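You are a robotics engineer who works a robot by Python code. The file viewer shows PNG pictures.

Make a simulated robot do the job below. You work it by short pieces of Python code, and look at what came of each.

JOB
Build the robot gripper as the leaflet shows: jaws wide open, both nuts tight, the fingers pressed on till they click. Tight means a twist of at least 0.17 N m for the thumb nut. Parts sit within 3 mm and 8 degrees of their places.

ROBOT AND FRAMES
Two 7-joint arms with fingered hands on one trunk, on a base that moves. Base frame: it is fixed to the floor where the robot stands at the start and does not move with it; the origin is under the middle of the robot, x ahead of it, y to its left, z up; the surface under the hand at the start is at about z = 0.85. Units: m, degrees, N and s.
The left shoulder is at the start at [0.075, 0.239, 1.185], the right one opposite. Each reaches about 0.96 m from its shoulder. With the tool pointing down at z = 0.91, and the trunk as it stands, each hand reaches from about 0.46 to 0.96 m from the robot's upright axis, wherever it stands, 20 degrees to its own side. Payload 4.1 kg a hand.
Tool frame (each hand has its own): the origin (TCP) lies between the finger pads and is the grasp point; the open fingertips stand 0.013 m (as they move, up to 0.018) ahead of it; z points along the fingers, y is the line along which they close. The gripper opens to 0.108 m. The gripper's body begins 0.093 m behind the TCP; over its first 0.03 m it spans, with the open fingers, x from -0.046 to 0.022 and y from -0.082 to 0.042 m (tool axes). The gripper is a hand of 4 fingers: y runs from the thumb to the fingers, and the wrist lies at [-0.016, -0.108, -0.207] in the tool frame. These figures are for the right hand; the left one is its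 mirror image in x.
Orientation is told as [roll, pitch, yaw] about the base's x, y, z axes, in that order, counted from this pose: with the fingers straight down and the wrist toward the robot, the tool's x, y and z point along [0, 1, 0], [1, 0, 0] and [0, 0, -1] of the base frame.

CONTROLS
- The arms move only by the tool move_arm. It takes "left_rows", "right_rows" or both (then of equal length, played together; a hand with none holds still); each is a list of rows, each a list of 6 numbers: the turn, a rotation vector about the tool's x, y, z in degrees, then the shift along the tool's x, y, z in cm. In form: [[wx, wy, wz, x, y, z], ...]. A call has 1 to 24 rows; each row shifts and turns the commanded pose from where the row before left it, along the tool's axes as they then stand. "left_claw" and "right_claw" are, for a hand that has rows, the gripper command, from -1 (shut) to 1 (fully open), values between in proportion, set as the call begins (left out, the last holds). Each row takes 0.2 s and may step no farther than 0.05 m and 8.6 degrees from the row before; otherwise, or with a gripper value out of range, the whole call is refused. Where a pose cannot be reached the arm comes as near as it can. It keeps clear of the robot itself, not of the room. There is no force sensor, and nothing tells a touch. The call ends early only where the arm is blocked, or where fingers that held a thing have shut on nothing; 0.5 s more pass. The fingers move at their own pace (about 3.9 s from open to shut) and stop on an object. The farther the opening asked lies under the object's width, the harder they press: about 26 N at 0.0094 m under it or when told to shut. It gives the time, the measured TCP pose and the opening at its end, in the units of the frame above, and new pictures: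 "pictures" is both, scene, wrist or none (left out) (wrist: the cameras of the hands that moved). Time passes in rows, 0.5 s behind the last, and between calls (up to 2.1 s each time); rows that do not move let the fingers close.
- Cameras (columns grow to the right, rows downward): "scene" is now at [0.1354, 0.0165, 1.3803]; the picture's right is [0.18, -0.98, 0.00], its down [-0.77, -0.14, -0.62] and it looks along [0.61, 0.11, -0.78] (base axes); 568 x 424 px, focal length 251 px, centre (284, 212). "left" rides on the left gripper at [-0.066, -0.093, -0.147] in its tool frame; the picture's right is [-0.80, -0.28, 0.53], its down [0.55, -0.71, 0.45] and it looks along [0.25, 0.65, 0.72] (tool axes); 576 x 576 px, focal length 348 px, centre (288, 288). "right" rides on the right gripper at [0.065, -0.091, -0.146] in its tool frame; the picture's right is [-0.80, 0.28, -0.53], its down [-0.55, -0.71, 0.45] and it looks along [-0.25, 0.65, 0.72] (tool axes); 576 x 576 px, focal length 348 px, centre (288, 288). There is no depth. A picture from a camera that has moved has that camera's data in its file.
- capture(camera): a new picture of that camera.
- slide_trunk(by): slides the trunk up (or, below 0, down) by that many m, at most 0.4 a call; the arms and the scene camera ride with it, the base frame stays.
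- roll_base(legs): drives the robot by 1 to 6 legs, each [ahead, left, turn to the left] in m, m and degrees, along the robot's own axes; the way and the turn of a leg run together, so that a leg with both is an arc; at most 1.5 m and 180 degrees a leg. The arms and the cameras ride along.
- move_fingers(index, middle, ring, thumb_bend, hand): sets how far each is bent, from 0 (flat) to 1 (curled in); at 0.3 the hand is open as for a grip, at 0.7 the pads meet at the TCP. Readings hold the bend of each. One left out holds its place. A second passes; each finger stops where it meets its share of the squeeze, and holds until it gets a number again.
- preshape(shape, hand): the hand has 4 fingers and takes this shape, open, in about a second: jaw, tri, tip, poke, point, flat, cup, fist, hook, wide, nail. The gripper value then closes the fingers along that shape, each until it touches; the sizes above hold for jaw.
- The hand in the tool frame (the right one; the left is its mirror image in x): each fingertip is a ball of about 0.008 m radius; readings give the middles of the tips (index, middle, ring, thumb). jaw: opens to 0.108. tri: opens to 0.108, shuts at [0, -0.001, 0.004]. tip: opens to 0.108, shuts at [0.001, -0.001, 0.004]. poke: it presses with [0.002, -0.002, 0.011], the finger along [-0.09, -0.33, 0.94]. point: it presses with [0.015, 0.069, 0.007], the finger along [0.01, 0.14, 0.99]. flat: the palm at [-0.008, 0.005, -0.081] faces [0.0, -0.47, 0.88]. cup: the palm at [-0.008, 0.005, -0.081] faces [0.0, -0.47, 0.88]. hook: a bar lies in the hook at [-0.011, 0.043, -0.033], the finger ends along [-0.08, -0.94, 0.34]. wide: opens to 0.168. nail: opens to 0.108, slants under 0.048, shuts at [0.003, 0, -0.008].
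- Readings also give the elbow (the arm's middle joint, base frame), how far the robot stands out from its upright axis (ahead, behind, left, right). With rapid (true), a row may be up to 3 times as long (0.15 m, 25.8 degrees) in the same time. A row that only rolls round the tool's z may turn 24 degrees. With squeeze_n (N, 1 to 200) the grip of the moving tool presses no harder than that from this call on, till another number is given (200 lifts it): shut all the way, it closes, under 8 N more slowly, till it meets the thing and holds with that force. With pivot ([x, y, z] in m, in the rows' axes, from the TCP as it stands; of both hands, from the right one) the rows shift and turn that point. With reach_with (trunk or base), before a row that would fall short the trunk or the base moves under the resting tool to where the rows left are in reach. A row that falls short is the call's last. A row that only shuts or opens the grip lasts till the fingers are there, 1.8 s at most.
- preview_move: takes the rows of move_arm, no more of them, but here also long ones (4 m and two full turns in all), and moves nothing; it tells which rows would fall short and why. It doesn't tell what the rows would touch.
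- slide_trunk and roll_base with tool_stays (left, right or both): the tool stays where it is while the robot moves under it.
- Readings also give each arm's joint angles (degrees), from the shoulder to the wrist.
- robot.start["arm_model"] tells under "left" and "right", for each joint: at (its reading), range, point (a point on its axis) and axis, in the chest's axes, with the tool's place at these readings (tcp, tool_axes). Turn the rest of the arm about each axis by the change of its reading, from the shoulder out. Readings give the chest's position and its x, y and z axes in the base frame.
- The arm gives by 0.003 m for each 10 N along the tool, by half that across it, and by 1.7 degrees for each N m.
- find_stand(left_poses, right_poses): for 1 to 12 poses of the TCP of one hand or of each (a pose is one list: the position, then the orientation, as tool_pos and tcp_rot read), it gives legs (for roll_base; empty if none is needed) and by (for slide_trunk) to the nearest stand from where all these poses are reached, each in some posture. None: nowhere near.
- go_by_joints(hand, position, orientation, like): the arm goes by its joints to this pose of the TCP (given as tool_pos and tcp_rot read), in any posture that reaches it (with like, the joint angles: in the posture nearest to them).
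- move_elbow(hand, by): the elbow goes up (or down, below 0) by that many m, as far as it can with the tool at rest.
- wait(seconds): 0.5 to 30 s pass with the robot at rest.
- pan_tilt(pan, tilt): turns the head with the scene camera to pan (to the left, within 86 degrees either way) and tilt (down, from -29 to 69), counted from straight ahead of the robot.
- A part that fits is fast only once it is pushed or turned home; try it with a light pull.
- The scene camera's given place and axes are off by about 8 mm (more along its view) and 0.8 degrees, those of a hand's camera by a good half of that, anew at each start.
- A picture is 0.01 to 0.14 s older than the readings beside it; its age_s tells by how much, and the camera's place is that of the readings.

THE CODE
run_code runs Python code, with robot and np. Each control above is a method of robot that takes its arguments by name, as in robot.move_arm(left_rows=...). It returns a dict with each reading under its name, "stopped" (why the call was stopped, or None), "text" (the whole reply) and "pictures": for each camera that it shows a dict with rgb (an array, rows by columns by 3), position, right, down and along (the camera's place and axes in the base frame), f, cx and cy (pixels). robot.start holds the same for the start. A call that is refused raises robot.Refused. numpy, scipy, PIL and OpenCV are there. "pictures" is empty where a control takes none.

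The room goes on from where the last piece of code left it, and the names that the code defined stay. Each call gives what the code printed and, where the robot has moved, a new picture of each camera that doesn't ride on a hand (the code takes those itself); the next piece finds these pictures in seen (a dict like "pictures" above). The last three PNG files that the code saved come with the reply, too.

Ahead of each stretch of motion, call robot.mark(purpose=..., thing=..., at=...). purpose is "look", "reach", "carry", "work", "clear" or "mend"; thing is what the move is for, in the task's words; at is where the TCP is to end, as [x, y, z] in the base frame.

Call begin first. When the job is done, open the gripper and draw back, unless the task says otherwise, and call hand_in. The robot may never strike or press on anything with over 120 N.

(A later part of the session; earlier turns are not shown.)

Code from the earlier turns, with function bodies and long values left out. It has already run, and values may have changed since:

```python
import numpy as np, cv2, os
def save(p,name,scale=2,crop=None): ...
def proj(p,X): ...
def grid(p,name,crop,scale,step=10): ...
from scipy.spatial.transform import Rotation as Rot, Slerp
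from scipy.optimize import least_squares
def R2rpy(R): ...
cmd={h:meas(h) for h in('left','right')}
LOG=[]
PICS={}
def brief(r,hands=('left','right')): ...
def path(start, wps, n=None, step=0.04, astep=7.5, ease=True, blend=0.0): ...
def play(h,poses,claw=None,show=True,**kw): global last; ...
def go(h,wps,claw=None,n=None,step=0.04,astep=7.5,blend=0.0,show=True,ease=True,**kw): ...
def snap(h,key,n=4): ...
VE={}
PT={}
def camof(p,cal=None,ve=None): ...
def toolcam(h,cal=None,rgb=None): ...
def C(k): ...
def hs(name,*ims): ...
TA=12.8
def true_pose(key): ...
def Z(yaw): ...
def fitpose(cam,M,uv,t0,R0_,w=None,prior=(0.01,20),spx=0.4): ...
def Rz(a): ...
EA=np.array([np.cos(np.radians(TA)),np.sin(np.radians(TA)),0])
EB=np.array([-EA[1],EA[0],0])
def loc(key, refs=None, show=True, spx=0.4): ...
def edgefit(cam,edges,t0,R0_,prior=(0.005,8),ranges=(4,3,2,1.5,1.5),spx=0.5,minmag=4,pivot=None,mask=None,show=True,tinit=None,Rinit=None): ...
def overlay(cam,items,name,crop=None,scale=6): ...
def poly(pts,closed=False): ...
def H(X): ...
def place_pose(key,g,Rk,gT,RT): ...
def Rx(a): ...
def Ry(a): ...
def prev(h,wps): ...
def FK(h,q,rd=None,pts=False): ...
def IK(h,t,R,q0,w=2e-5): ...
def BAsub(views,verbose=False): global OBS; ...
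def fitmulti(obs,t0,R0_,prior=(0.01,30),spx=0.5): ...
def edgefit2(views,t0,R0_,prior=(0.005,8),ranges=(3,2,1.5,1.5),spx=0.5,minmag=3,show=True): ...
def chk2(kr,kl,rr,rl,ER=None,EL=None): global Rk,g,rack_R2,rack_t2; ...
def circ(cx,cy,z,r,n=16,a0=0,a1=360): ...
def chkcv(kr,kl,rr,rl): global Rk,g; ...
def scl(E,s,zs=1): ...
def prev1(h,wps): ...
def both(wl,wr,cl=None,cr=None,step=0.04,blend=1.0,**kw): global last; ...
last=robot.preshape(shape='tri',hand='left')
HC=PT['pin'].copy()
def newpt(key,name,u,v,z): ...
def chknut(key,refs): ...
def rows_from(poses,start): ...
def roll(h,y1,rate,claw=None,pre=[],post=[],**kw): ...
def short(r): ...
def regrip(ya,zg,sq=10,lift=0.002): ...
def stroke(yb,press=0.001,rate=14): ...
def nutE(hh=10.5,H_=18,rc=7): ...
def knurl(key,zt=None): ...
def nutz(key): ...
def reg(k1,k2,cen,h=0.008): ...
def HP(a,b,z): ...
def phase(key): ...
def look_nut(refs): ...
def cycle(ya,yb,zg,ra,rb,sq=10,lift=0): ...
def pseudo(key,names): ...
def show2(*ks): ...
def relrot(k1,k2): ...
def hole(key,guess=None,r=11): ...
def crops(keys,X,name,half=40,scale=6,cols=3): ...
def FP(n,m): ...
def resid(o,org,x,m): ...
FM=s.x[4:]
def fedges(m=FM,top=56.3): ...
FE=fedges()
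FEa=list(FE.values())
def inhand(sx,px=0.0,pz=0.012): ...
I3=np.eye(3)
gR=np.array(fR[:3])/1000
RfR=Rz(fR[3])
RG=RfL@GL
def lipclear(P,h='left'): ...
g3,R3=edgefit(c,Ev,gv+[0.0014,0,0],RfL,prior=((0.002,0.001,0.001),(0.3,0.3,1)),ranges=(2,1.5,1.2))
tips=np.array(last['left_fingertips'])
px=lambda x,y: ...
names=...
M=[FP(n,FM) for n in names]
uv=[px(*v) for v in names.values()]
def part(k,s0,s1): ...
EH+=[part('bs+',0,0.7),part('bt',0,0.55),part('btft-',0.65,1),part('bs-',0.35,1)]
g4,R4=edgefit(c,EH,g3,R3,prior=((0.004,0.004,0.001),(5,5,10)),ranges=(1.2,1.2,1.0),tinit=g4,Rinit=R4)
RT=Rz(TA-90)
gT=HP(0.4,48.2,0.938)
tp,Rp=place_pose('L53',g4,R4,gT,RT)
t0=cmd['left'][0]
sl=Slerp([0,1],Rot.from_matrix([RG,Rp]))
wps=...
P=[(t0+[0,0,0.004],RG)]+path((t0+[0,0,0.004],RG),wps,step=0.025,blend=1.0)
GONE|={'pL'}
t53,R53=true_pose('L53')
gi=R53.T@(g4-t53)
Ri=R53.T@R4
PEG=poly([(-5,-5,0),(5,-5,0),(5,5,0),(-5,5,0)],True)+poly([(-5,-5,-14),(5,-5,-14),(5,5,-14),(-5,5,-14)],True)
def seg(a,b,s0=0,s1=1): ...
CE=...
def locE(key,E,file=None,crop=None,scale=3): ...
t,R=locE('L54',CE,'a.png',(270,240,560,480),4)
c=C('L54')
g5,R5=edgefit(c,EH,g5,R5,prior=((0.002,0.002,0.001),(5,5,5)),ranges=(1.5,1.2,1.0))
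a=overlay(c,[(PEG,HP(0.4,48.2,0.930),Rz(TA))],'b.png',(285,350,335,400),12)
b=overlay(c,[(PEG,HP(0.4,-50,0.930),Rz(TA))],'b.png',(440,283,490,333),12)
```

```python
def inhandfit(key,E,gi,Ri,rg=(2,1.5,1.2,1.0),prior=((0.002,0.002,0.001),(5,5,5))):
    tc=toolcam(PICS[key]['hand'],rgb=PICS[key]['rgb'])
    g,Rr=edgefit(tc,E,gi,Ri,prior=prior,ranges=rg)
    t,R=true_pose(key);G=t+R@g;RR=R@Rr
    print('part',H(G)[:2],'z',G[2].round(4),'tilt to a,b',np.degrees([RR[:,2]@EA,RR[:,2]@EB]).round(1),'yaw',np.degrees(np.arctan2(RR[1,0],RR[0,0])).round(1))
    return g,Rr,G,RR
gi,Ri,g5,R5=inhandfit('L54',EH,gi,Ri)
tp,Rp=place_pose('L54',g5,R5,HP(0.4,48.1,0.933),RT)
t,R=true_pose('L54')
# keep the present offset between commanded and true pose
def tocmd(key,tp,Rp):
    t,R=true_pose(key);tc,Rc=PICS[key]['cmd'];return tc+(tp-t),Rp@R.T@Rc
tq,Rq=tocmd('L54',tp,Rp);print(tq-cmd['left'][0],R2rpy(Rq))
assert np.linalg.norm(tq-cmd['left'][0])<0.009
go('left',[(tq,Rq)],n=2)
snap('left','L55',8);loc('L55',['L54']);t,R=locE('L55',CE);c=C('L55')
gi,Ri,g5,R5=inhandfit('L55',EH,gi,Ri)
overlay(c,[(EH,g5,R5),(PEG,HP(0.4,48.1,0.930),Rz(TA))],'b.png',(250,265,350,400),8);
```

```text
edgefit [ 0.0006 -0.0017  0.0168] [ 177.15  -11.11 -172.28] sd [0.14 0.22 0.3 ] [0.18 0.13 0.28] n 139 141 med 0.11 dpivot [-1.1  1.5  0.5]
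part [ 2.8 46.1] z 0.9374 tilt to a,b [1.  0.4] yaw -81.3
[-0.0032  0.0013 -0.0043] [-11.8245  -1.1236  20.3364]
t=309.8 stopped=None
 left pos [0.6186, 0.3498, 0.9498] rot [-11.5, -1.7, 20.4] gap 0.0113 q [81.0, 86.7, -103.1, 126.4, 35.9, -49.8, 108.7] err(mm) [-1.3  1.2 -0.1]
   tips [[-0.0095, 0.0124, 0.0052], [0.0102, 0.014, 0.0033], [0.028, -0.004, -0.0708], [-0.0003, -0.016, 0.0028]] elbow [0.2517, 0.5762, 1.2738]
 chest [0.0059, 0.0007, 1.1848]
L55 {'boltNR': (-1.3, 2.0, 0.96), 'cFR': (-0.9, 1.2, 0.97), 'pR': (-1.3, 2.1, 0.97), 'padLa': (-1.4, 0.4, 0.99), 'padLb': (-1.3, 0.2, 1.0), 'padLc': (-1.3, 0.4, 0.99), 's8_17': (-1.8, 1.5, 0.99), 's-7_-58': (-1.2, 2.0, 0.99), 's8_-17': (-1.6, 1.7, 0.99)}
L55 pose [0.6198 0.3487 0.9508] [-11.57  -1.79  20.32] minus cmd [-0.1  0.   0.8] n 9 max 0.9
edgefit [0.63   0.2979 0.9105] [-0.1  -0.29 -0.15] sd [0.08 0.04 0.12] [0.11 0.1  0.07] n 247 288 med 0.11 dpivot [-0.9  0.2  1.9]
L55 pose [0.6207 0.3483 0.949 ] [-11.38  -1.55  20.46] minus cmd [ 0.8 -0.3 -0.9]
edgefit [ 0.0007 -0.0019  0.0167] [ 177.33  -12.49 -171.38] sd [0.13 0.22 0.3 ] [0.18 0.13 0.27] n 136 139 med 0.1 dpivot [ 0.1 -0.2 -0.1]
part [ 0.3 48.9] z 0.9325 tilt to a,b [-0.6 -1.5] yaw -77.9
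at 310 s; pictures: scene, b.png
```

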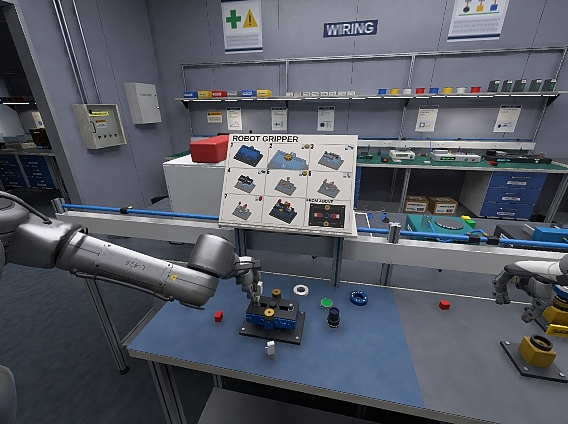

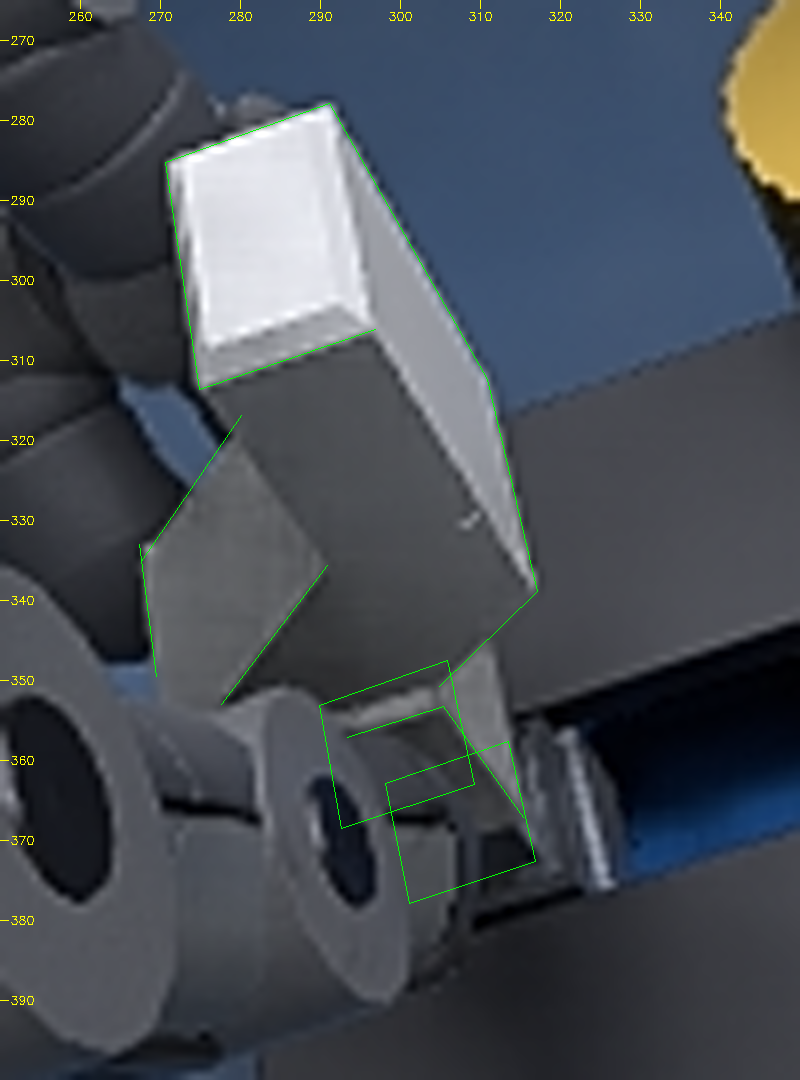

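```python
t1,R1=tocmd('L55',*place_pose('L55',g5,R5,HP(0.4,48.2,0.9305),RT))
print(t1-cmd['left'][0],R2rpy(R1))
play('left',[(t1,R1)]+[(t1-[0,0,dz],R1) for dz in (0.002,0.005,0.008,0.011)])
def look(key,ref,E,pb,crop=(250,265,350,400),h='left',CEk=None):
    global gi,Ri,g5,R5
    snap(h,key,8);loc(key,[ref],show=False);locE(key,CE if CEk is None else CEk);c=C(key)
    gi,Ri,g5,R5=inhandfit(key,E,gi,Ri,rg=(3,2,1.5,1.2,1.0))
    overlay(c,[(E,g5,R5)]+pb,'b.png',crop,8)
look('L56','L55',EH,[(PEG[4:],HP(0.4,48.1,0.930),Rz(TA))])
```

```text
[ 0.0003 -0.0002 -0.0021] [-13.1901  -0.3621  21.0803]
t=311.3 stopped=None
 left pos [0.6203, 0.3484, 0.9374] rot [-13.2, -0.6, 21.0] gap 0.0124 q [79.0, 86.1, -102.7, 125.3, 35.1, -47.8, 110.2] err(mm) [ 0.2 -0.   0.6]
   tips [[-0.0095, 0.0124, 0.0052], [0.0102, 0.014, 0.0033], [0.028, -0.004, -0.0708], [-0.0003, -0.016, 0.0028]] elbow [0.2512, 0.5736, 1.269]
 chest [0.0058, 0.0007, 1.1848]
L56 {'boltNR': (-2.9, 0.5, 0.95), 'cFR': (-3.3, -0.7, 0.95), 'pR': (-4.2, 0.1, 0.98), 'padLa': (-3.6, 0.4, 0.99), 'padLb': (-3.7, 0.4, 1.0), 'padLc': (-4.0, 0.5, 1.0), 's8_17': (-4.3, 0.2, 0.99), 's-7_-58': (-3.5, 0.0, 0.99), 's8_-17': (-4.0, 0.1, 0.99)}
edgefit [0.63   0.2981 0.9105] [-0.22 -0.27 -0.25] sd [0.07 0.04 0.11] [0.1  0.09 0.06] n 266 300 med 0.12 dpivot [-0.8  0.5  2. ]
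L56 pose [0.6213 0.3475 0.9362] [-12.94  -0.34  21.02] minus cmd [ 1.2 -0.9 -0.6]
edgefit [ 0.0008 -0.0024  0.0162] [ 175.7   -12.49 -170.98] sd [0.13 0.22 0.29] [0.18 0.12 0.26] n 136 139 med 0.1 dpivot [ 0.  -0.5 -0.5]
part [-0.1 47.5] z 0.9202 tilt to a,b [2.  0.2] yaw -77.8
at 311 s; pictures: scene, b.png
```

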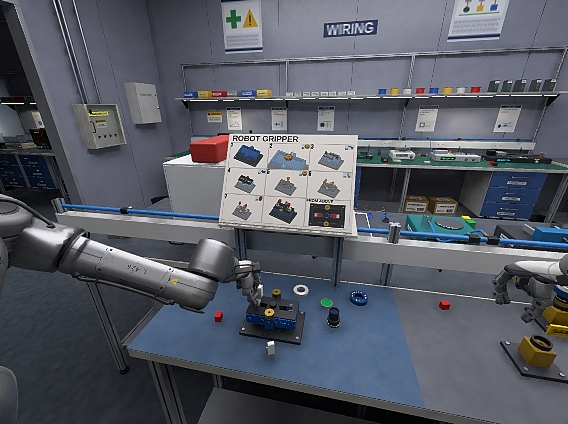

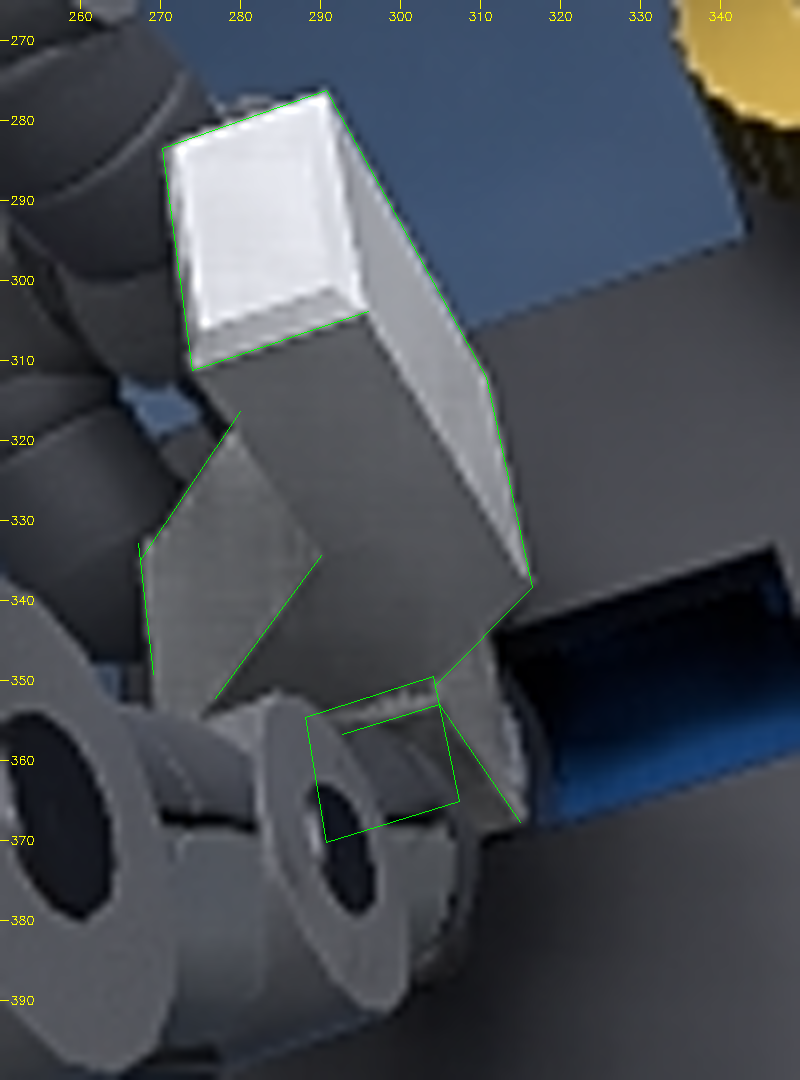

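```python
t1,R1=tocmd('L56',*place_pose('L56',g5+R5@[0,0,0.006],R5,HP(0.2,50.0,0.9262),RT))
print(t1-cmd['left'][0],R2rpy(R1))
robot.mark(purpose='work',thing='left white finger: press on till it clicks',at=[float(x) for x in t1-[0,0,0.005]])
play('left',[(t1,R1)]+[(t1-[0,0,dz],R1) for dz in (0.001,0.003,0.005,0.007,0.009)],claw=-1,squeeze_n=25)
look('L57','L56',EH,[(PEG[4:],HP(0.4,50,0.930),Rz(TA))])
```

```text
[-0.0008  0.0023  0.0001] [-13.2584  -2.3278  21.6758]
t=313.0 stopped=None
 left pos [0.6182, 0.3519, 0.9336] rot [-13.1, -3.0, 21.5] gap 0.0108 q [76.5, 86.2, -102.0, 125.6, 29.7, -48.7, 113.3] err(mm) [-1.2  1.2  5.7]
   tips [[-0.0095, 0.0124, 0.0052], [0.0092, 0.0129, 0.0045], [0.028, -0.004, -0.0708], [-0.0002, -0.0153, 0.0028]] elbow [0.2491, 0.5776, 1.2611]
 chest [0.0046, -0.0003, 1.1849]
L57 {'boltNR': (2.2, 3.0, 0.94), 'cFR': (1.3, 0.8, 0.97), 'pR': (1.0, 1.9, 0.97), 'padLa': (-1.5, 2.3, 0.99), 'padLb': (-1.7, 2.2, 1.0), 'padLc': (-1.5, 2.6, 0.99), 's8_17': (-0.7, 2.1, 0.99), 's-7_-58': (1.5, 2.0, 0.99), 's8_-17': (0.0, 1.8, 0.99)}
edgefit [0.63   0.2979 0.9103] [-0.24 -0.31 -0.28] sd [0.07 0.03 0.09] [0.1  0.08 0.06] n 299 303 med 0.1 dpivot [-0.8  0.2  1.7]
L57 pose [0.6194 0.35   0.9328] [-12.74  -2.91  21.55] minus cmd [ 0.  -0.8  4.9]
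edgefit [-0.0002 -0.0019  0.0152] [ 175.21  -12.38 -170.01] sd [0.13 0.23 0.3 ] [0.19 0.13 0.27] n 133 137 med 0.1 dpivot [-1.   0.5 -1. ]
part [-0.2 49.8] z 0.918 tilt to a,b [-0.3 -0.3] yaw -78.2
at 313 s; pictures: scene, b.png
```

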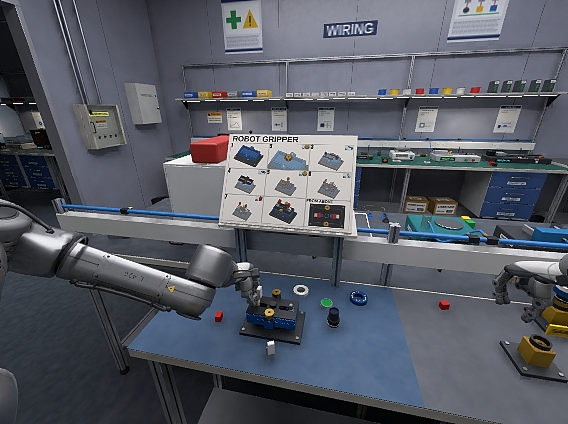

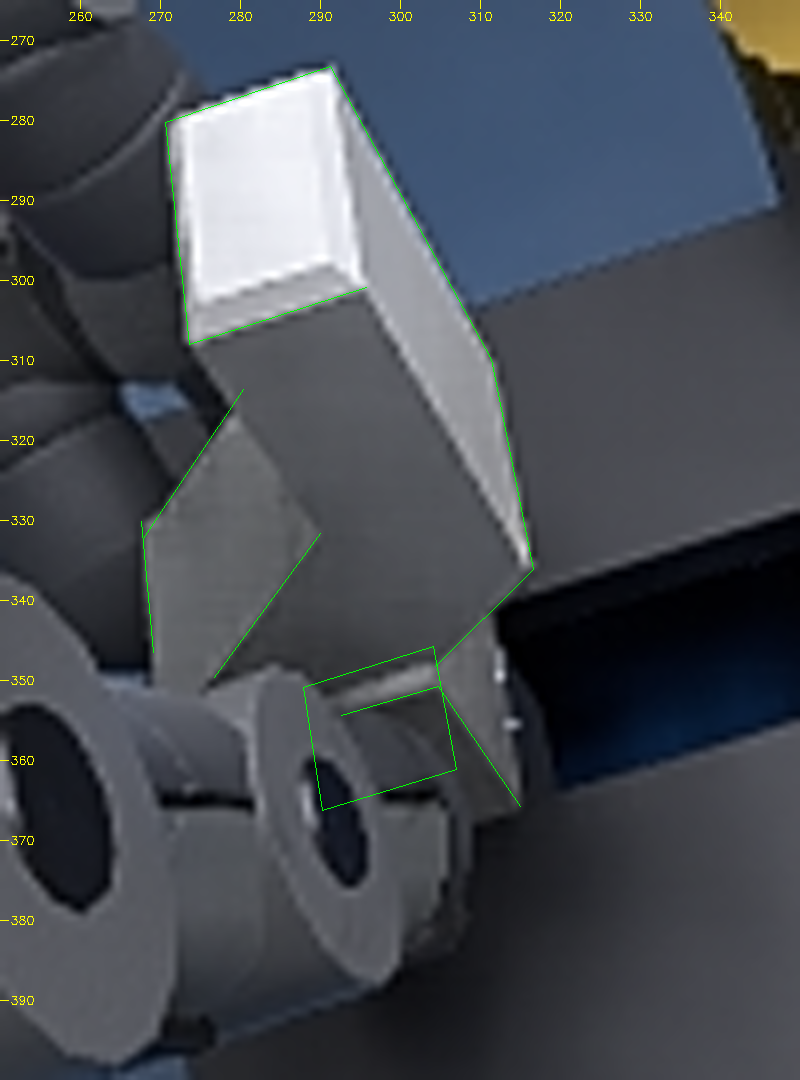

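```python
play('left',[(t1-[0,0,dz],R1) for dz in (0.011,0.0125,0.014)])
look('L58','L57',EH,[(PEG[4:],HP(0.4,50,0.930),Rz(TA))])
```

```text
t=314.1 stopped=None
 left pos [0.6191, 0.3512, 0.9331] rot [-13.1, -3.1, 21.3] gap 0.0111 q [76.2, 86.1, -101.9, 125.4, 29.2, -48.6, 113.5] err(mm) [-0.3  0.5 10.2]
   tips [[-0.0111, 0.0124, 0.0049], [0.0089, 0.0127, 0.0023], [0.028, -0.004, -0.0708], [-0.0002, -0.0153, 0.0028]] elbow [0.2514, 0.5779, 1.259]
 chest [0.0023, -0.0009, 1.1849]
L58 {'cFR': (0.3, -1.0, 0.98), 'pR': (-0.1, -0.5, 0.98), 'padLa': (-0.7, 0.2, 1.0), 'padLb': (-0.6, 0.1, 1.0), 'padLc': (-0.7, 0.3, 0.99), 's8_17': (-0.8, -0.0, 0.99), 's-7_-58': (0.5, -0.3, 0.99), 's8_-17': (-0.4, -0.2, 0.99)}
edgefit [0.6302 0.2978 0.91  ] [-0.22 -0.21 -0.26] sd [0.07 0.03 0.09] [0.1  0.08 0.06] n 295 304 med 0.1 dpivot [-0.6  0.2  1.4]
L58 pose [0.6196 0.3498 0.9321] [-12.75  -3.11  21.53] minus cmd [ 0.2 -0.9  9.2]
edgefit [-0.0001 -0.0021  0.0145] [ 174.87  -12.45 -169.91] sd [0.14 0.24 0.31] [0.18 0.13 0.27] n 131 139 med 0.11 dpivot [ 0.1 -0.2 -0.7]
part [-0.2 49.9] z 0.9179 tilt to a,b [-0.2 -0.4] yaw -78.3
at 314 s; pictures: scene, b.png
```

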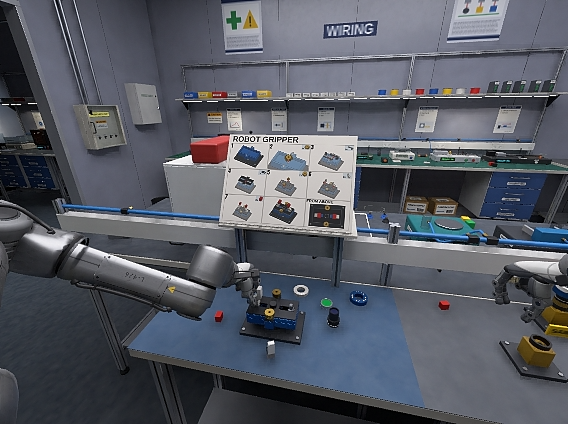

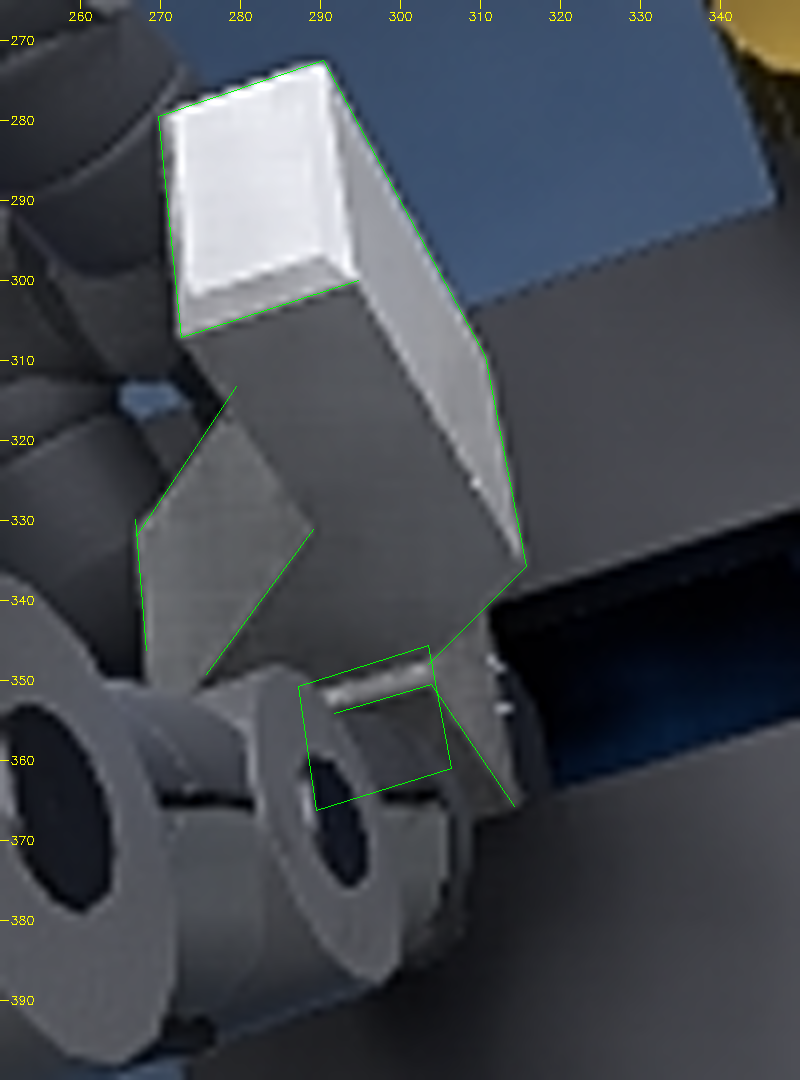

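```python
play('left',[(t1-[0,0,dz],R1) for dz in (0.009,0.004,0.0015,0.0)])
look('L59','L58',EH,[(PEG[4:],HP(0.4,50,0.930),Rz(TA))])
```

```text
t=315.4 stopped=None
 left pos [0.6192, 0.3525, 0.9352] rot [-12.9, -2.5, 21.6] gap 0.0101 q [76.7, 86.5, -101.7, 126.0, 30.6, -49.1, 112.8] err(mm) [-0.2  1.8 -1.7]
   tips [[-0.0113, 0.0115, 0.0047], [0.0101, 0.0133, 0.0042], [0.028, -0.004, -0.0708], [-0.0002, -0.0153, 0.0028]] elbow [0.2483, 0.5775, 1.2593]
 chest [0.006, 0.0001, 1.1856]
L59 {'cFR': (-1.1, 0.3, 0.97), 'pR': (-2.0, 0.9, 0.97), 'padLa': (-1.8, 0.8, 1.0), 'padLb': (-1.8, 0.8, 1.0), 'padLc': (-1.9, 0.8, 0.99), 's8_17': (-2.5, 1.0, 1.0), 's-7_-58': (-1.4, 1.0, 0.99), 's8_-17': (-2.1, 0.9, 0.99)}
edgefit [0.63   0.298  0.9103] [-0.21 -0.27 -0.28] sd [0.07 0.03 0.09] [0.1  0.08 0.06] n 293 304 med 0.1 dpivot [-0.8  0.3  1.7]
L59 pose [0.62  0.35  0.934] [-12.74  -2.45  21.67] minus cmd [ 0.7 -0.7 -2.9]
edgefit [-0.0006 -0.0019  0.0157] [ 175.34  -12.43 -168.68] sd [0.13 0.23 0.3 ] [0.18 0.13 0.27] n 137 140 med 0.1 dpivot [-0.5  0.2  1.2]
part [ 0.5 49.3] z 0.9188 tilt to a,b [-0.2 -0.4] yaw -79.4
at 315 s; pictures: scene, b.png
```

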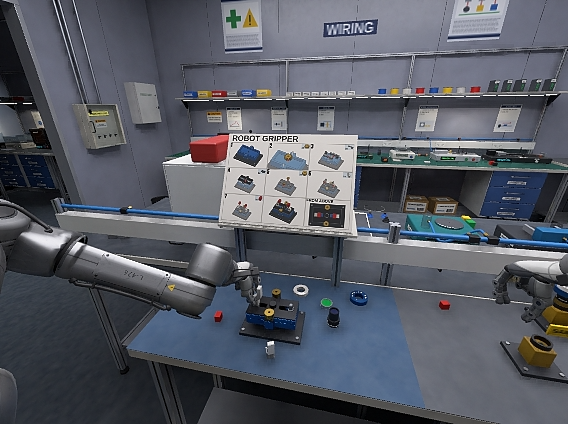

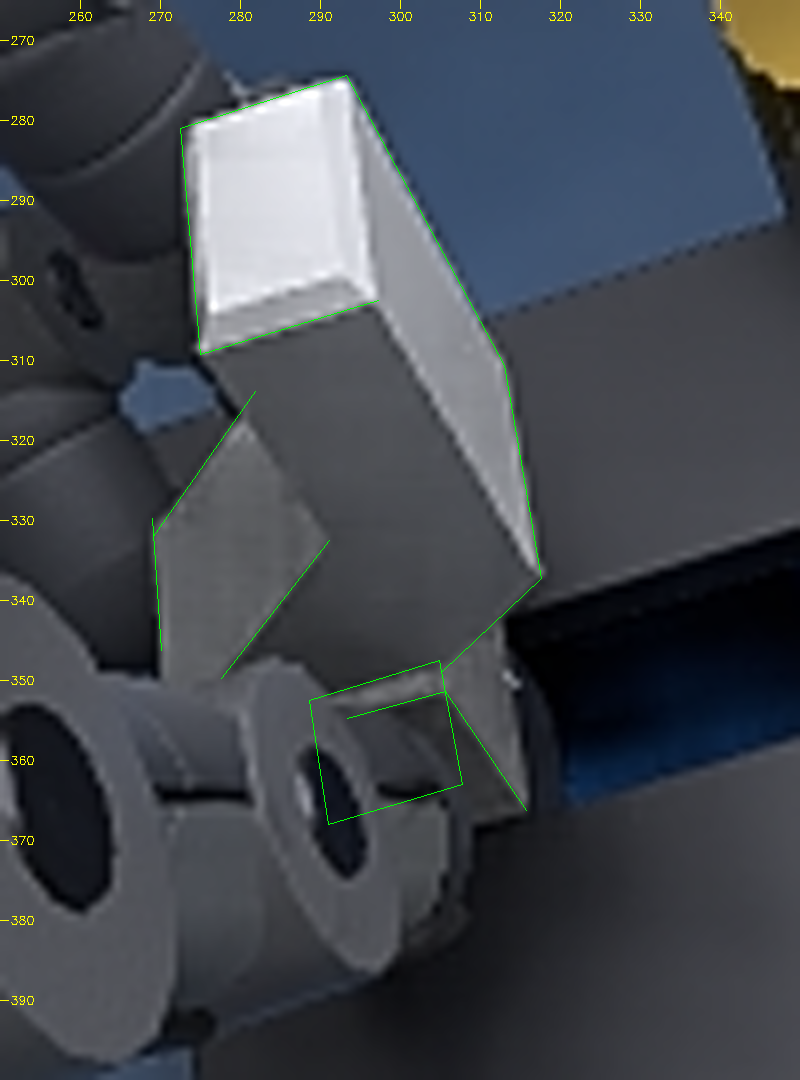

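```python
GR=Rot.from_euler('y',4,degrees=True).as_matrix()@np.diag([1,-1,-1.])
RGr=RfR@GR;tGr=gR+[0,0,0.012]-RGr@[0,-0.0003,0.004];hovR=tGr+[0,0,0.062]
print(tGr,R2rpy(RGr))
wr=[((0.66,0.0,0.985),Slerp([0,1],Rot.from_matrix([cmd['right'][1],RGr]))(0.45).as_matrix()),(hovR+[0.0,-0.03,0.035],RGr),(hovR,RGr)]
Pr=path(cmd['right'],wr,blend=1.0);print(len(Pr),lipclear(Pr,'right'))
prev('right',wr+[(tGr,RGr)])
padL=np.array([0.5815,0.4537,0.850]);hovL=padL+[0,0,0.075]
tn=t1-[0,0,0.0032]+EB*0.0006
wl=[(tn+EB*0.035+[0,0,0.018],R1),(hovL+[0.003,-0.01,0.015],Z(-60)),(hovL,Z(-71.5))]
Pl=path((tn,R1),wl,blend=0.5,step=0.02);print(len(Pl),lipclear(Pl))
prev('left',wl+[(padL+[0,0,0.016],Z(-71.5))])
tipsL=np.array([[-0.0092,0.0275,0.0038],[0.009,0.0278,0.0042],[0.0018,-0.028,0.0029],[-0.015,0.04,-0.04],[0.03,0.035,-0.03]])
for t,R in Pl[:8]: print([tuple(H(t+R@p).round(0)) for p in tipsL])
```

```text
[0.5402 0.2619 0.8659] [ -4.       0.     128.9954]
17 [0.087 0.093 0.099 0.105 0.113 0.12  0.128 0.137 0.148 0.159 0.165 0.161 0.157 0.154 0.148 0.146 0.143]
every row is in reach
right fingertips at the last pose, as now bent (base frame): [[0.517, 0.278, 0.861], [0.53, 0.29, 0.862], [0.563, 0.271, 0.928], [0.559, 0.244, 0.863]]
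16 [0.118 0.116 0.115 0.114 0.111 0.108 0.105 0.104 0.103 0.103 0.104 0.106 0.109 0.113 0.111 0.104]
every row is in reach
left fingertips at the last pose, as now bent (base frame): [[0.574, 0.44, 0.862], [0.595, 0.446, 0.864], [0.606, 0.467, 0.939], [0.576, 0.469, 0.865]]
[(np.float64(29.0), np.float64(58.0), np.float64(29.0)), (np.float64(27.0), np.float64(76.0), np.float64(24.0)), (np.float64(-27.0), np.float64(60.0), np.float64(25.0)), (np.float64(39.0), np.float64(64.0), np.float64(74.0)), (np.float64(29.0), np.float64(104.0), np.float64(53.0))]
[(np.float64(29.0), np.float64(75.0), np.float64(38.0)), (np.float64(27.0), np.float64(93.0), np.float64(33.0)), (np.float64(-27.0), np.float64(77.0), np.float64(34.0)), (np.float64(39.0), np.float64(81.0), np.float64(82.0)), (np.float64(29.0), np.float64(122.0), np.float64(62.0))]
[(np.float64(28.0), np.float64(85.0), np.float64(42.0)), (np.float64(27.0), np.float64(103.0), np.float64(38.0)), (np.float64(-28.0), np.float64(91.0), np.float64(38.0)), (np.float64(38.0), np.float64(90.0), np.float64(87.0)), (np.float64(30.0), np.float64(131.0), np.float64(67.0))]
[(np.float64(26.0), np.float64(87.0), np.float64(41.0)), (np.float64(27.0), np.float64(105.0), np.float64(37.0)), (np.float64(-29.0), np.float64(100.0), np.float64(37.0)), (np.float64(36.0), np.float64(90.0), np.float64(86.0)), (np.float64(34.0), np.float64(132.0), np.float64(67.0))]
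[(np.float64(24.0), np.float64(90.0), np.float64(40.0)), (np.float64(27.0), np.float64(107.0), np.float64(36.0)), (np.float64(-30.0), np.float64(109.0), np.float64(36.0)), (np.float64(33.0), np.float64(90.0), np.float64(85.0)), (np.float64(36.0), np.float64(133.0), np.float64(67.0))]
[(np.float64(20.0), np.float64(92.0), np.float64(39.0)), (np.float64(26.0), np.float64(109.0), np.float64(36.0)), (np.float64(-30.0), np.float64(118.0), np.float64(35.0)), (np.float64(30.0), np.float64(91.0), np.float64(84.0)), (np.float64(38.0), np.float64(133.0), np.float64(67.0))]
[(np.float64(17.0), np.float64(95.0), np.float64(38.0)), (np.float64(24.0), np.float64(111.0), np.float64(35.0)), (np.float64(-30.0), np.float64(127.0), np.float64(34.0)), (np.float64(26.0), np.float64(91.0), np.float64(83.0)), (np.float64(39.0), np.float64(132.0), np.float64(66.0))]
[(np.float64(13.0), np.float64(98.0), np.float64(36.0)), (np.float64(23.0), np.float64(113.0), np.float64(34.0)), (np.float64(-29.0), np.float64(135.0), np.float64(33.0)), (np.float64(21.0), np.float64(92.0), np.float64(81.0)), (np.float64(40.0), np.float64(132.0), np.float64(66.0))]
at 315 s; pictures: scene
```

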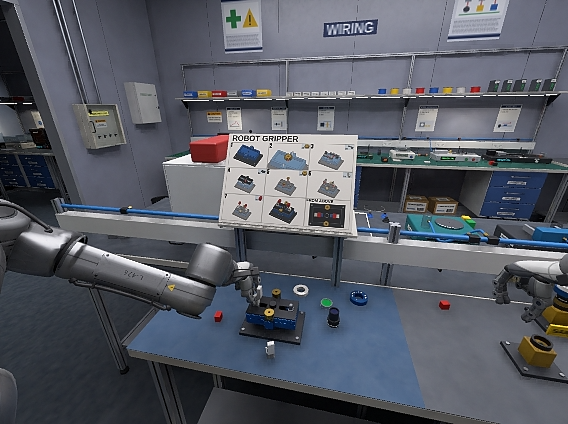

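```python
robot.mark(purpose='clear',thing='left white finger',at=[float(x) for x in hovL])
play('left',[(tn,R1)],show=False)
play('left',[(tn,R1)]*2,claw=2*0.036/0.108-1)
assert last['left_finger_gap']>0.028
robot.mark(purpose='reach',thing='right white finger (left hand: on to its red pad)',at=[float(x) for x in tGr])
n=18
pl=path(cmd['left'],wl,n,step=0.015,blend=0.5);pr=path(cmd['right'],wr,n,blend=1.0)
def playboth(pl,pr,**kw):
    global last
    last=robot.move_arm(left_rows=rows_from(pl,cmd['left']),right_rows=rows_from(pr,cmd['right']),**kw);LOG.append(last);cmd['left']=pl[-1];cmd['right']=pr[-1];brief(last)
    if last['stopped']: print(last['text'])
playboth(pl,pr)
snap('left','L60',8);snap('right','R20',8)
loc('L60',['L25','L17','L3']);t,R=loc('R20',['R8','R4'])
save(PICS['L60'],'a.png',2);save(PICS['R20'],'c.png',2)
overlay(C('R20'),[(FEa,gR,RfR)],'b.png',None,8);
```

```text
t=317.8 stopped=None
 left pos [0.618, 0.3531, 0.9357] rot [-13.0, -2.7, 21.4] gap 0.0366 q [76.5, 86.6, -101.6, 125.9, 30.5, -48.8, 112.7] err(mm) [-1.2  1.8  2. ]
   tips [[-0.0085, 0.0266, 0.0046], [0.0088, 0.025, 0.0043], [0.0263, -0.0077, -0.0586], [0.0022, -0.0271, 0.0028]] elbow [0.2489, 0.5794, 1.2628]
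 chest [0.0061, 0.0005, 1.1855]
t=322.7 stopped=None
 left pos [0.5801, 0.4531, 0.9273] rot [0.4, -0.2, -71.6] gap 0.0366 q [81.4, 87.8, -95.8, 93.7, 140.2, -51.6, -71.9] err(mm) [-1.4 -0.6  2.3]
   tips [[-0.0085, 0.0266, 0.0046], [0.0088, 0.0259, 0.0042], [0.0263, -0.0077, -0.0586], [0.0022, -0.0271, 0.0028]] elbow [0.245, 0.5771, 1.2789]
 right pos [0.5413, 0.262, 0.9285] rot [-4.1, 0.2, 128.9] gap 0.0375 q [79.0, 2.0, -58.0, 70.7, 96.2, -75.0, -53.2] err(mm) [1.1 0.1 0.6]
   tips [[0.0089, 0.0259, 0.0038], [-0.0083, 0.0264, 0.0037], [-0.0264, -0.0077, -0.0597], [-0.0014, -0.0273, 0.0027]] elbow [0.4512, -0.1305, 1.1159]
 chest [0.0056, 0.004, 1.1842]
L60 {'boltNL': (0.9, -0.3, 0.96), 'padLa': (1.0, -0.5, 0.99), 'padR': (-0.0, -0.4, 0.96)}
L60 pose [0.5814 0.4541 0.9257] [  0.38  -0.04 -71.63] minus cmd [-0.1  0.4  0.7] n 3 max 0.2
R20 {'boltNR': (0.8, 0.7, 0.94)}
R20 pose [0.5411 0.2617 0.9292] [ -3.87   0.22 128.95] minus cmd [ 0.9 -0.2  1.3] n 1 max 0.2
at 323 s; pictures: scene, a.png, c.png, b.png
```

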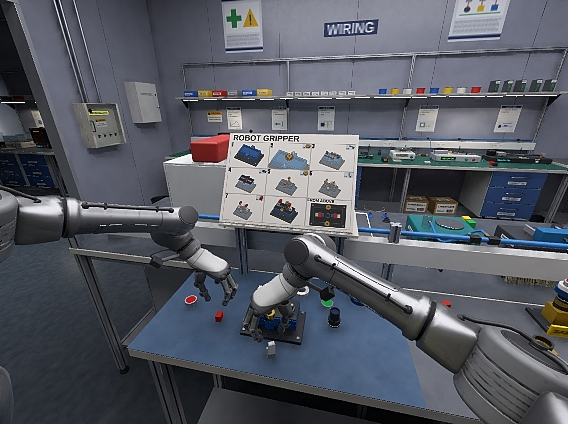

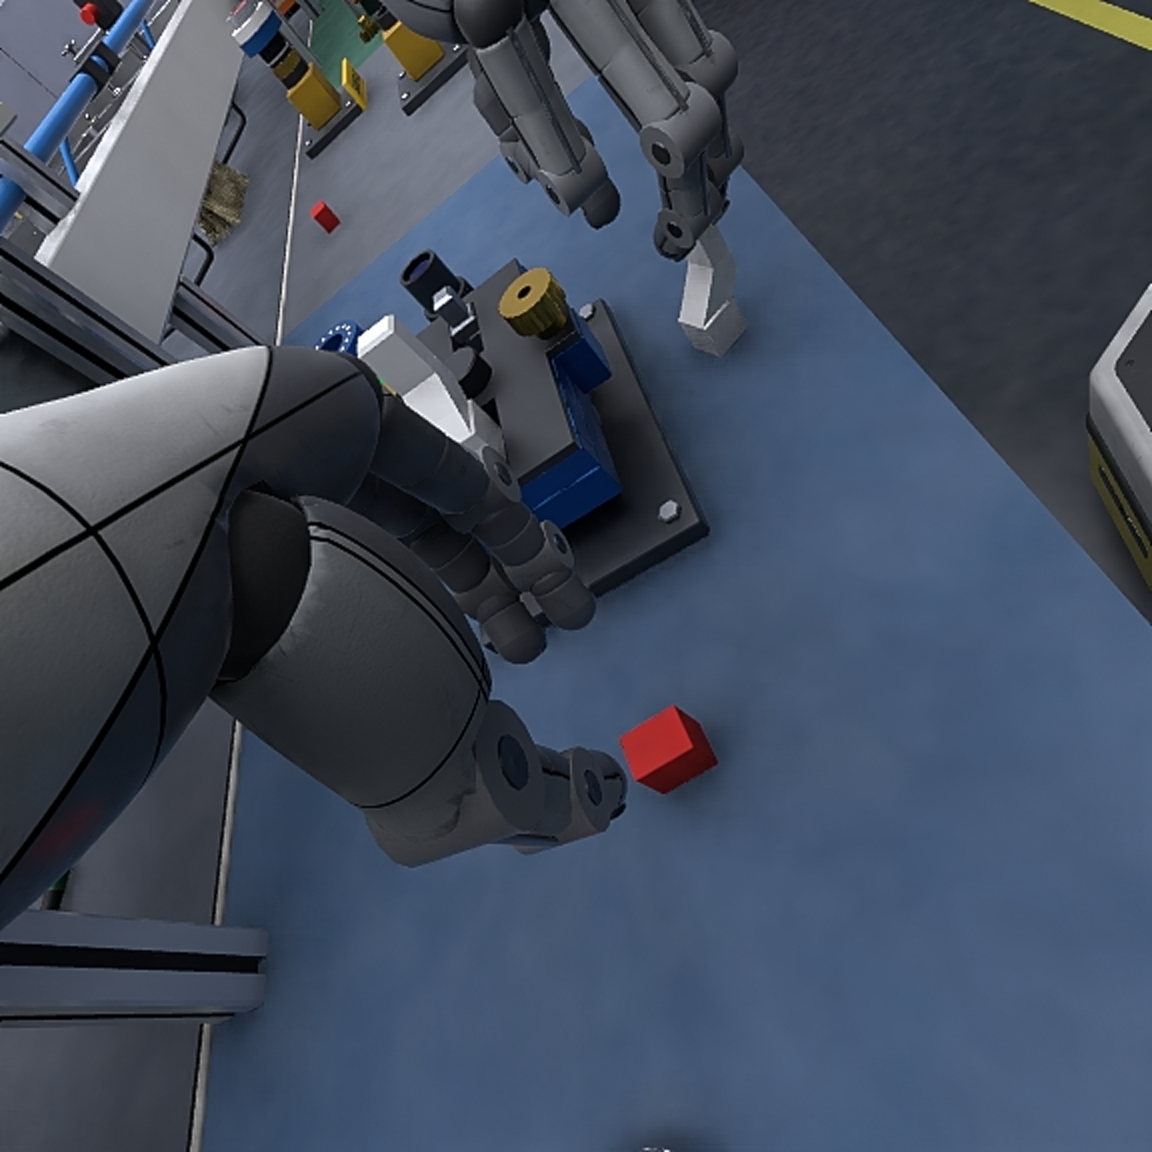

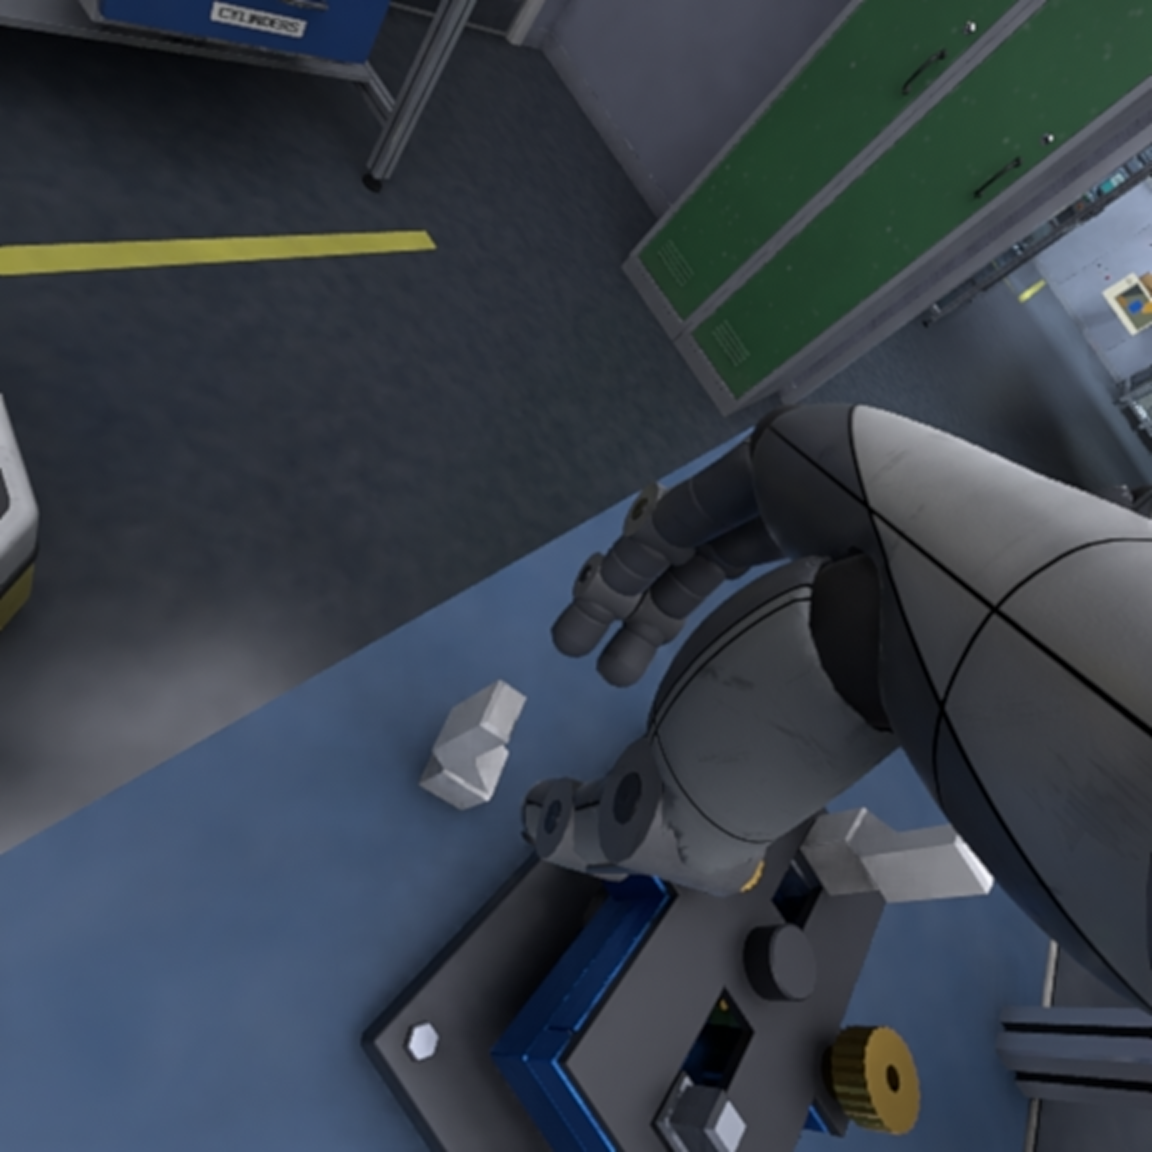

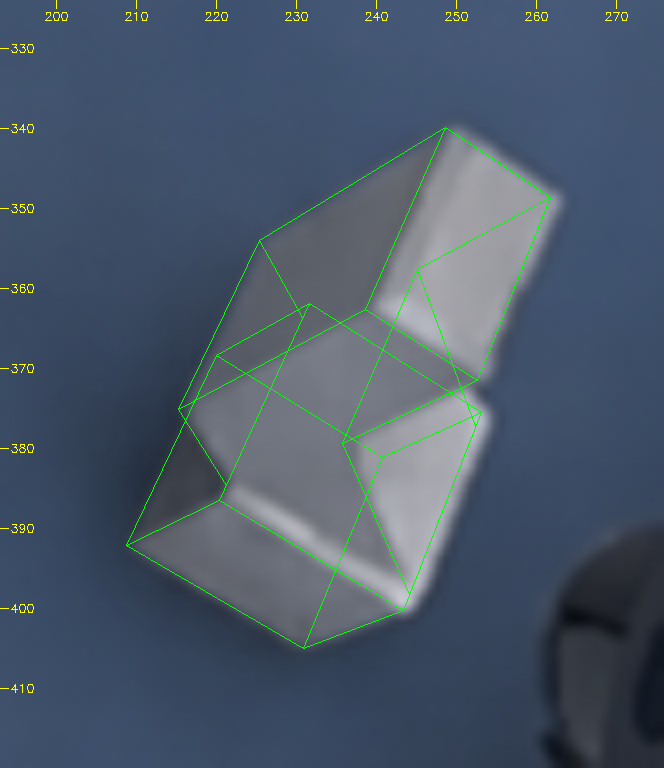

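```python
def mir(E): return [(a*[1,-1,1],b*[1,-1,1]) for a,b in E]
c=C('R20')
Ev=mir([FE[k] for k in ['bt','bbbt-','fbbb-','ftfb-','btft-','fu+','fk','bc','top+','top-','fs-']])
g2,R2=edgefit(c,Ev,gR,RfR,prior=((0.002,0.002,0.001),(0.3,0.3,5)),ranges=(2,1.5,1.2))
t,R=true_pose('R20')
# tool-frame boxes drawn in the left picture
E=poly([(-36,40,-30),(-36,-15,-30),(-36,-15,-70),(-36,40,-70)],True)+poly([(-26,-8,-60),(-26,-8,-62)])
overlay(C('L60'),[(E,t,R)],'a.png',(190,0,390,200),5)
Rk=RfR.T
for k,X in dict(nut=PT['nutN'],ear1=HP(-50,-12,0.914),ear2=HP(-50,12,0.914),cNR=PT['cNR'],postR=HP(0,-50,0.931)).items(): print(k,(RGr.T@(X-tGr)*1000).round(1))
```

```text
edgefit [0.541  0.2615 0.8515] [  -0.13    0.17 -142.2 ] sd [0.1  0.3  0.56] [0.17 0.15 0.41] n 120 122 med 0.19 dpivot [ 0.4 -0.4  1.5]
nut [-61.6 -11.6 -63.2]
ear1 [-46. -18. -45.]
ear2 [-56.6   3.5 -44.2]
cNR [-35.3 -74.7 -45.7]
postR [-75.2 -74.2 -60. ]
at 323 s; pictures: a.png
```

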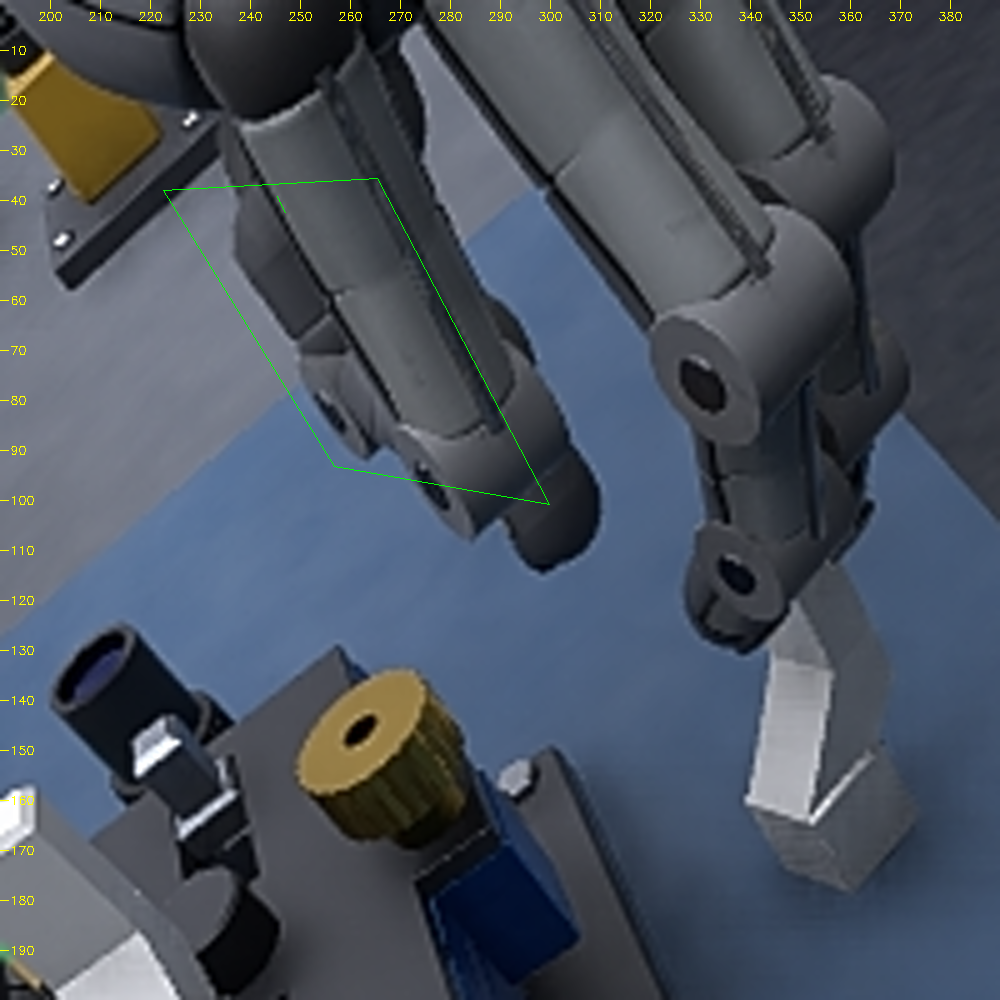

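```python
gv=np.array([0.5408,0.2617,0.8510]);RfR2=Rz(218.4);RGr=RfR2@GR
tq,Rq=tocmd('R20',gv+[0,0,0.0122]+RfR2@[0.0006,0,0]-RGr@[0,-0.001,0.004],RGr);print(tq,R2rpy(Rq))
go('right',[(tq,Rq)],claw=2*0.031/0.108-1,step=0.015)
snap('right','R21',8);t,R=loc('R21');c=C('R21')
grid(c,'a.png',(235,280,335,400),8)
Ev=mir([FE[k] for k in ['bt','btft-','fk','fu+','top+','bc','fs-','bs-','ftfb-']])
overlay(c,[(FEa,gv,RfR2)],'b.png',(235,280,335,400),8);
```

```text
[0.5385 0.2622 0.8659] [ -4.1287  -0.2178 128.448 ]
t=324.4 stopped=None
 right pos [0.5401, 0.2625, 0.8652] rot [-4.1, -0.1, 128.5] gap 0.0306 q [74.6, 0.4, -61.7, 68.0, 94.1, -70.8, -56.8] err(mm) [ 1.6  0.3 -0.7]
   tips [[0.009, 0.0236, 0.0045], [-0.0084, 0.0231, 0.0046], [-0.0264, -0.0077, -0.0597], [-0.002, -0.0239, 0.0028]] elbow [0.4411, -0.1268, 1.084]
 chest [0.0056, 0.0041, 1.1841]
R21 pose [0.5393 0.2619 0.868 ] [ -4.15  -0.1  128.43] minus cmd [ 0.8 -0.2  2.1] n 0 max 0.0
at 324 s; pictures: scene, a.png, b.png
```

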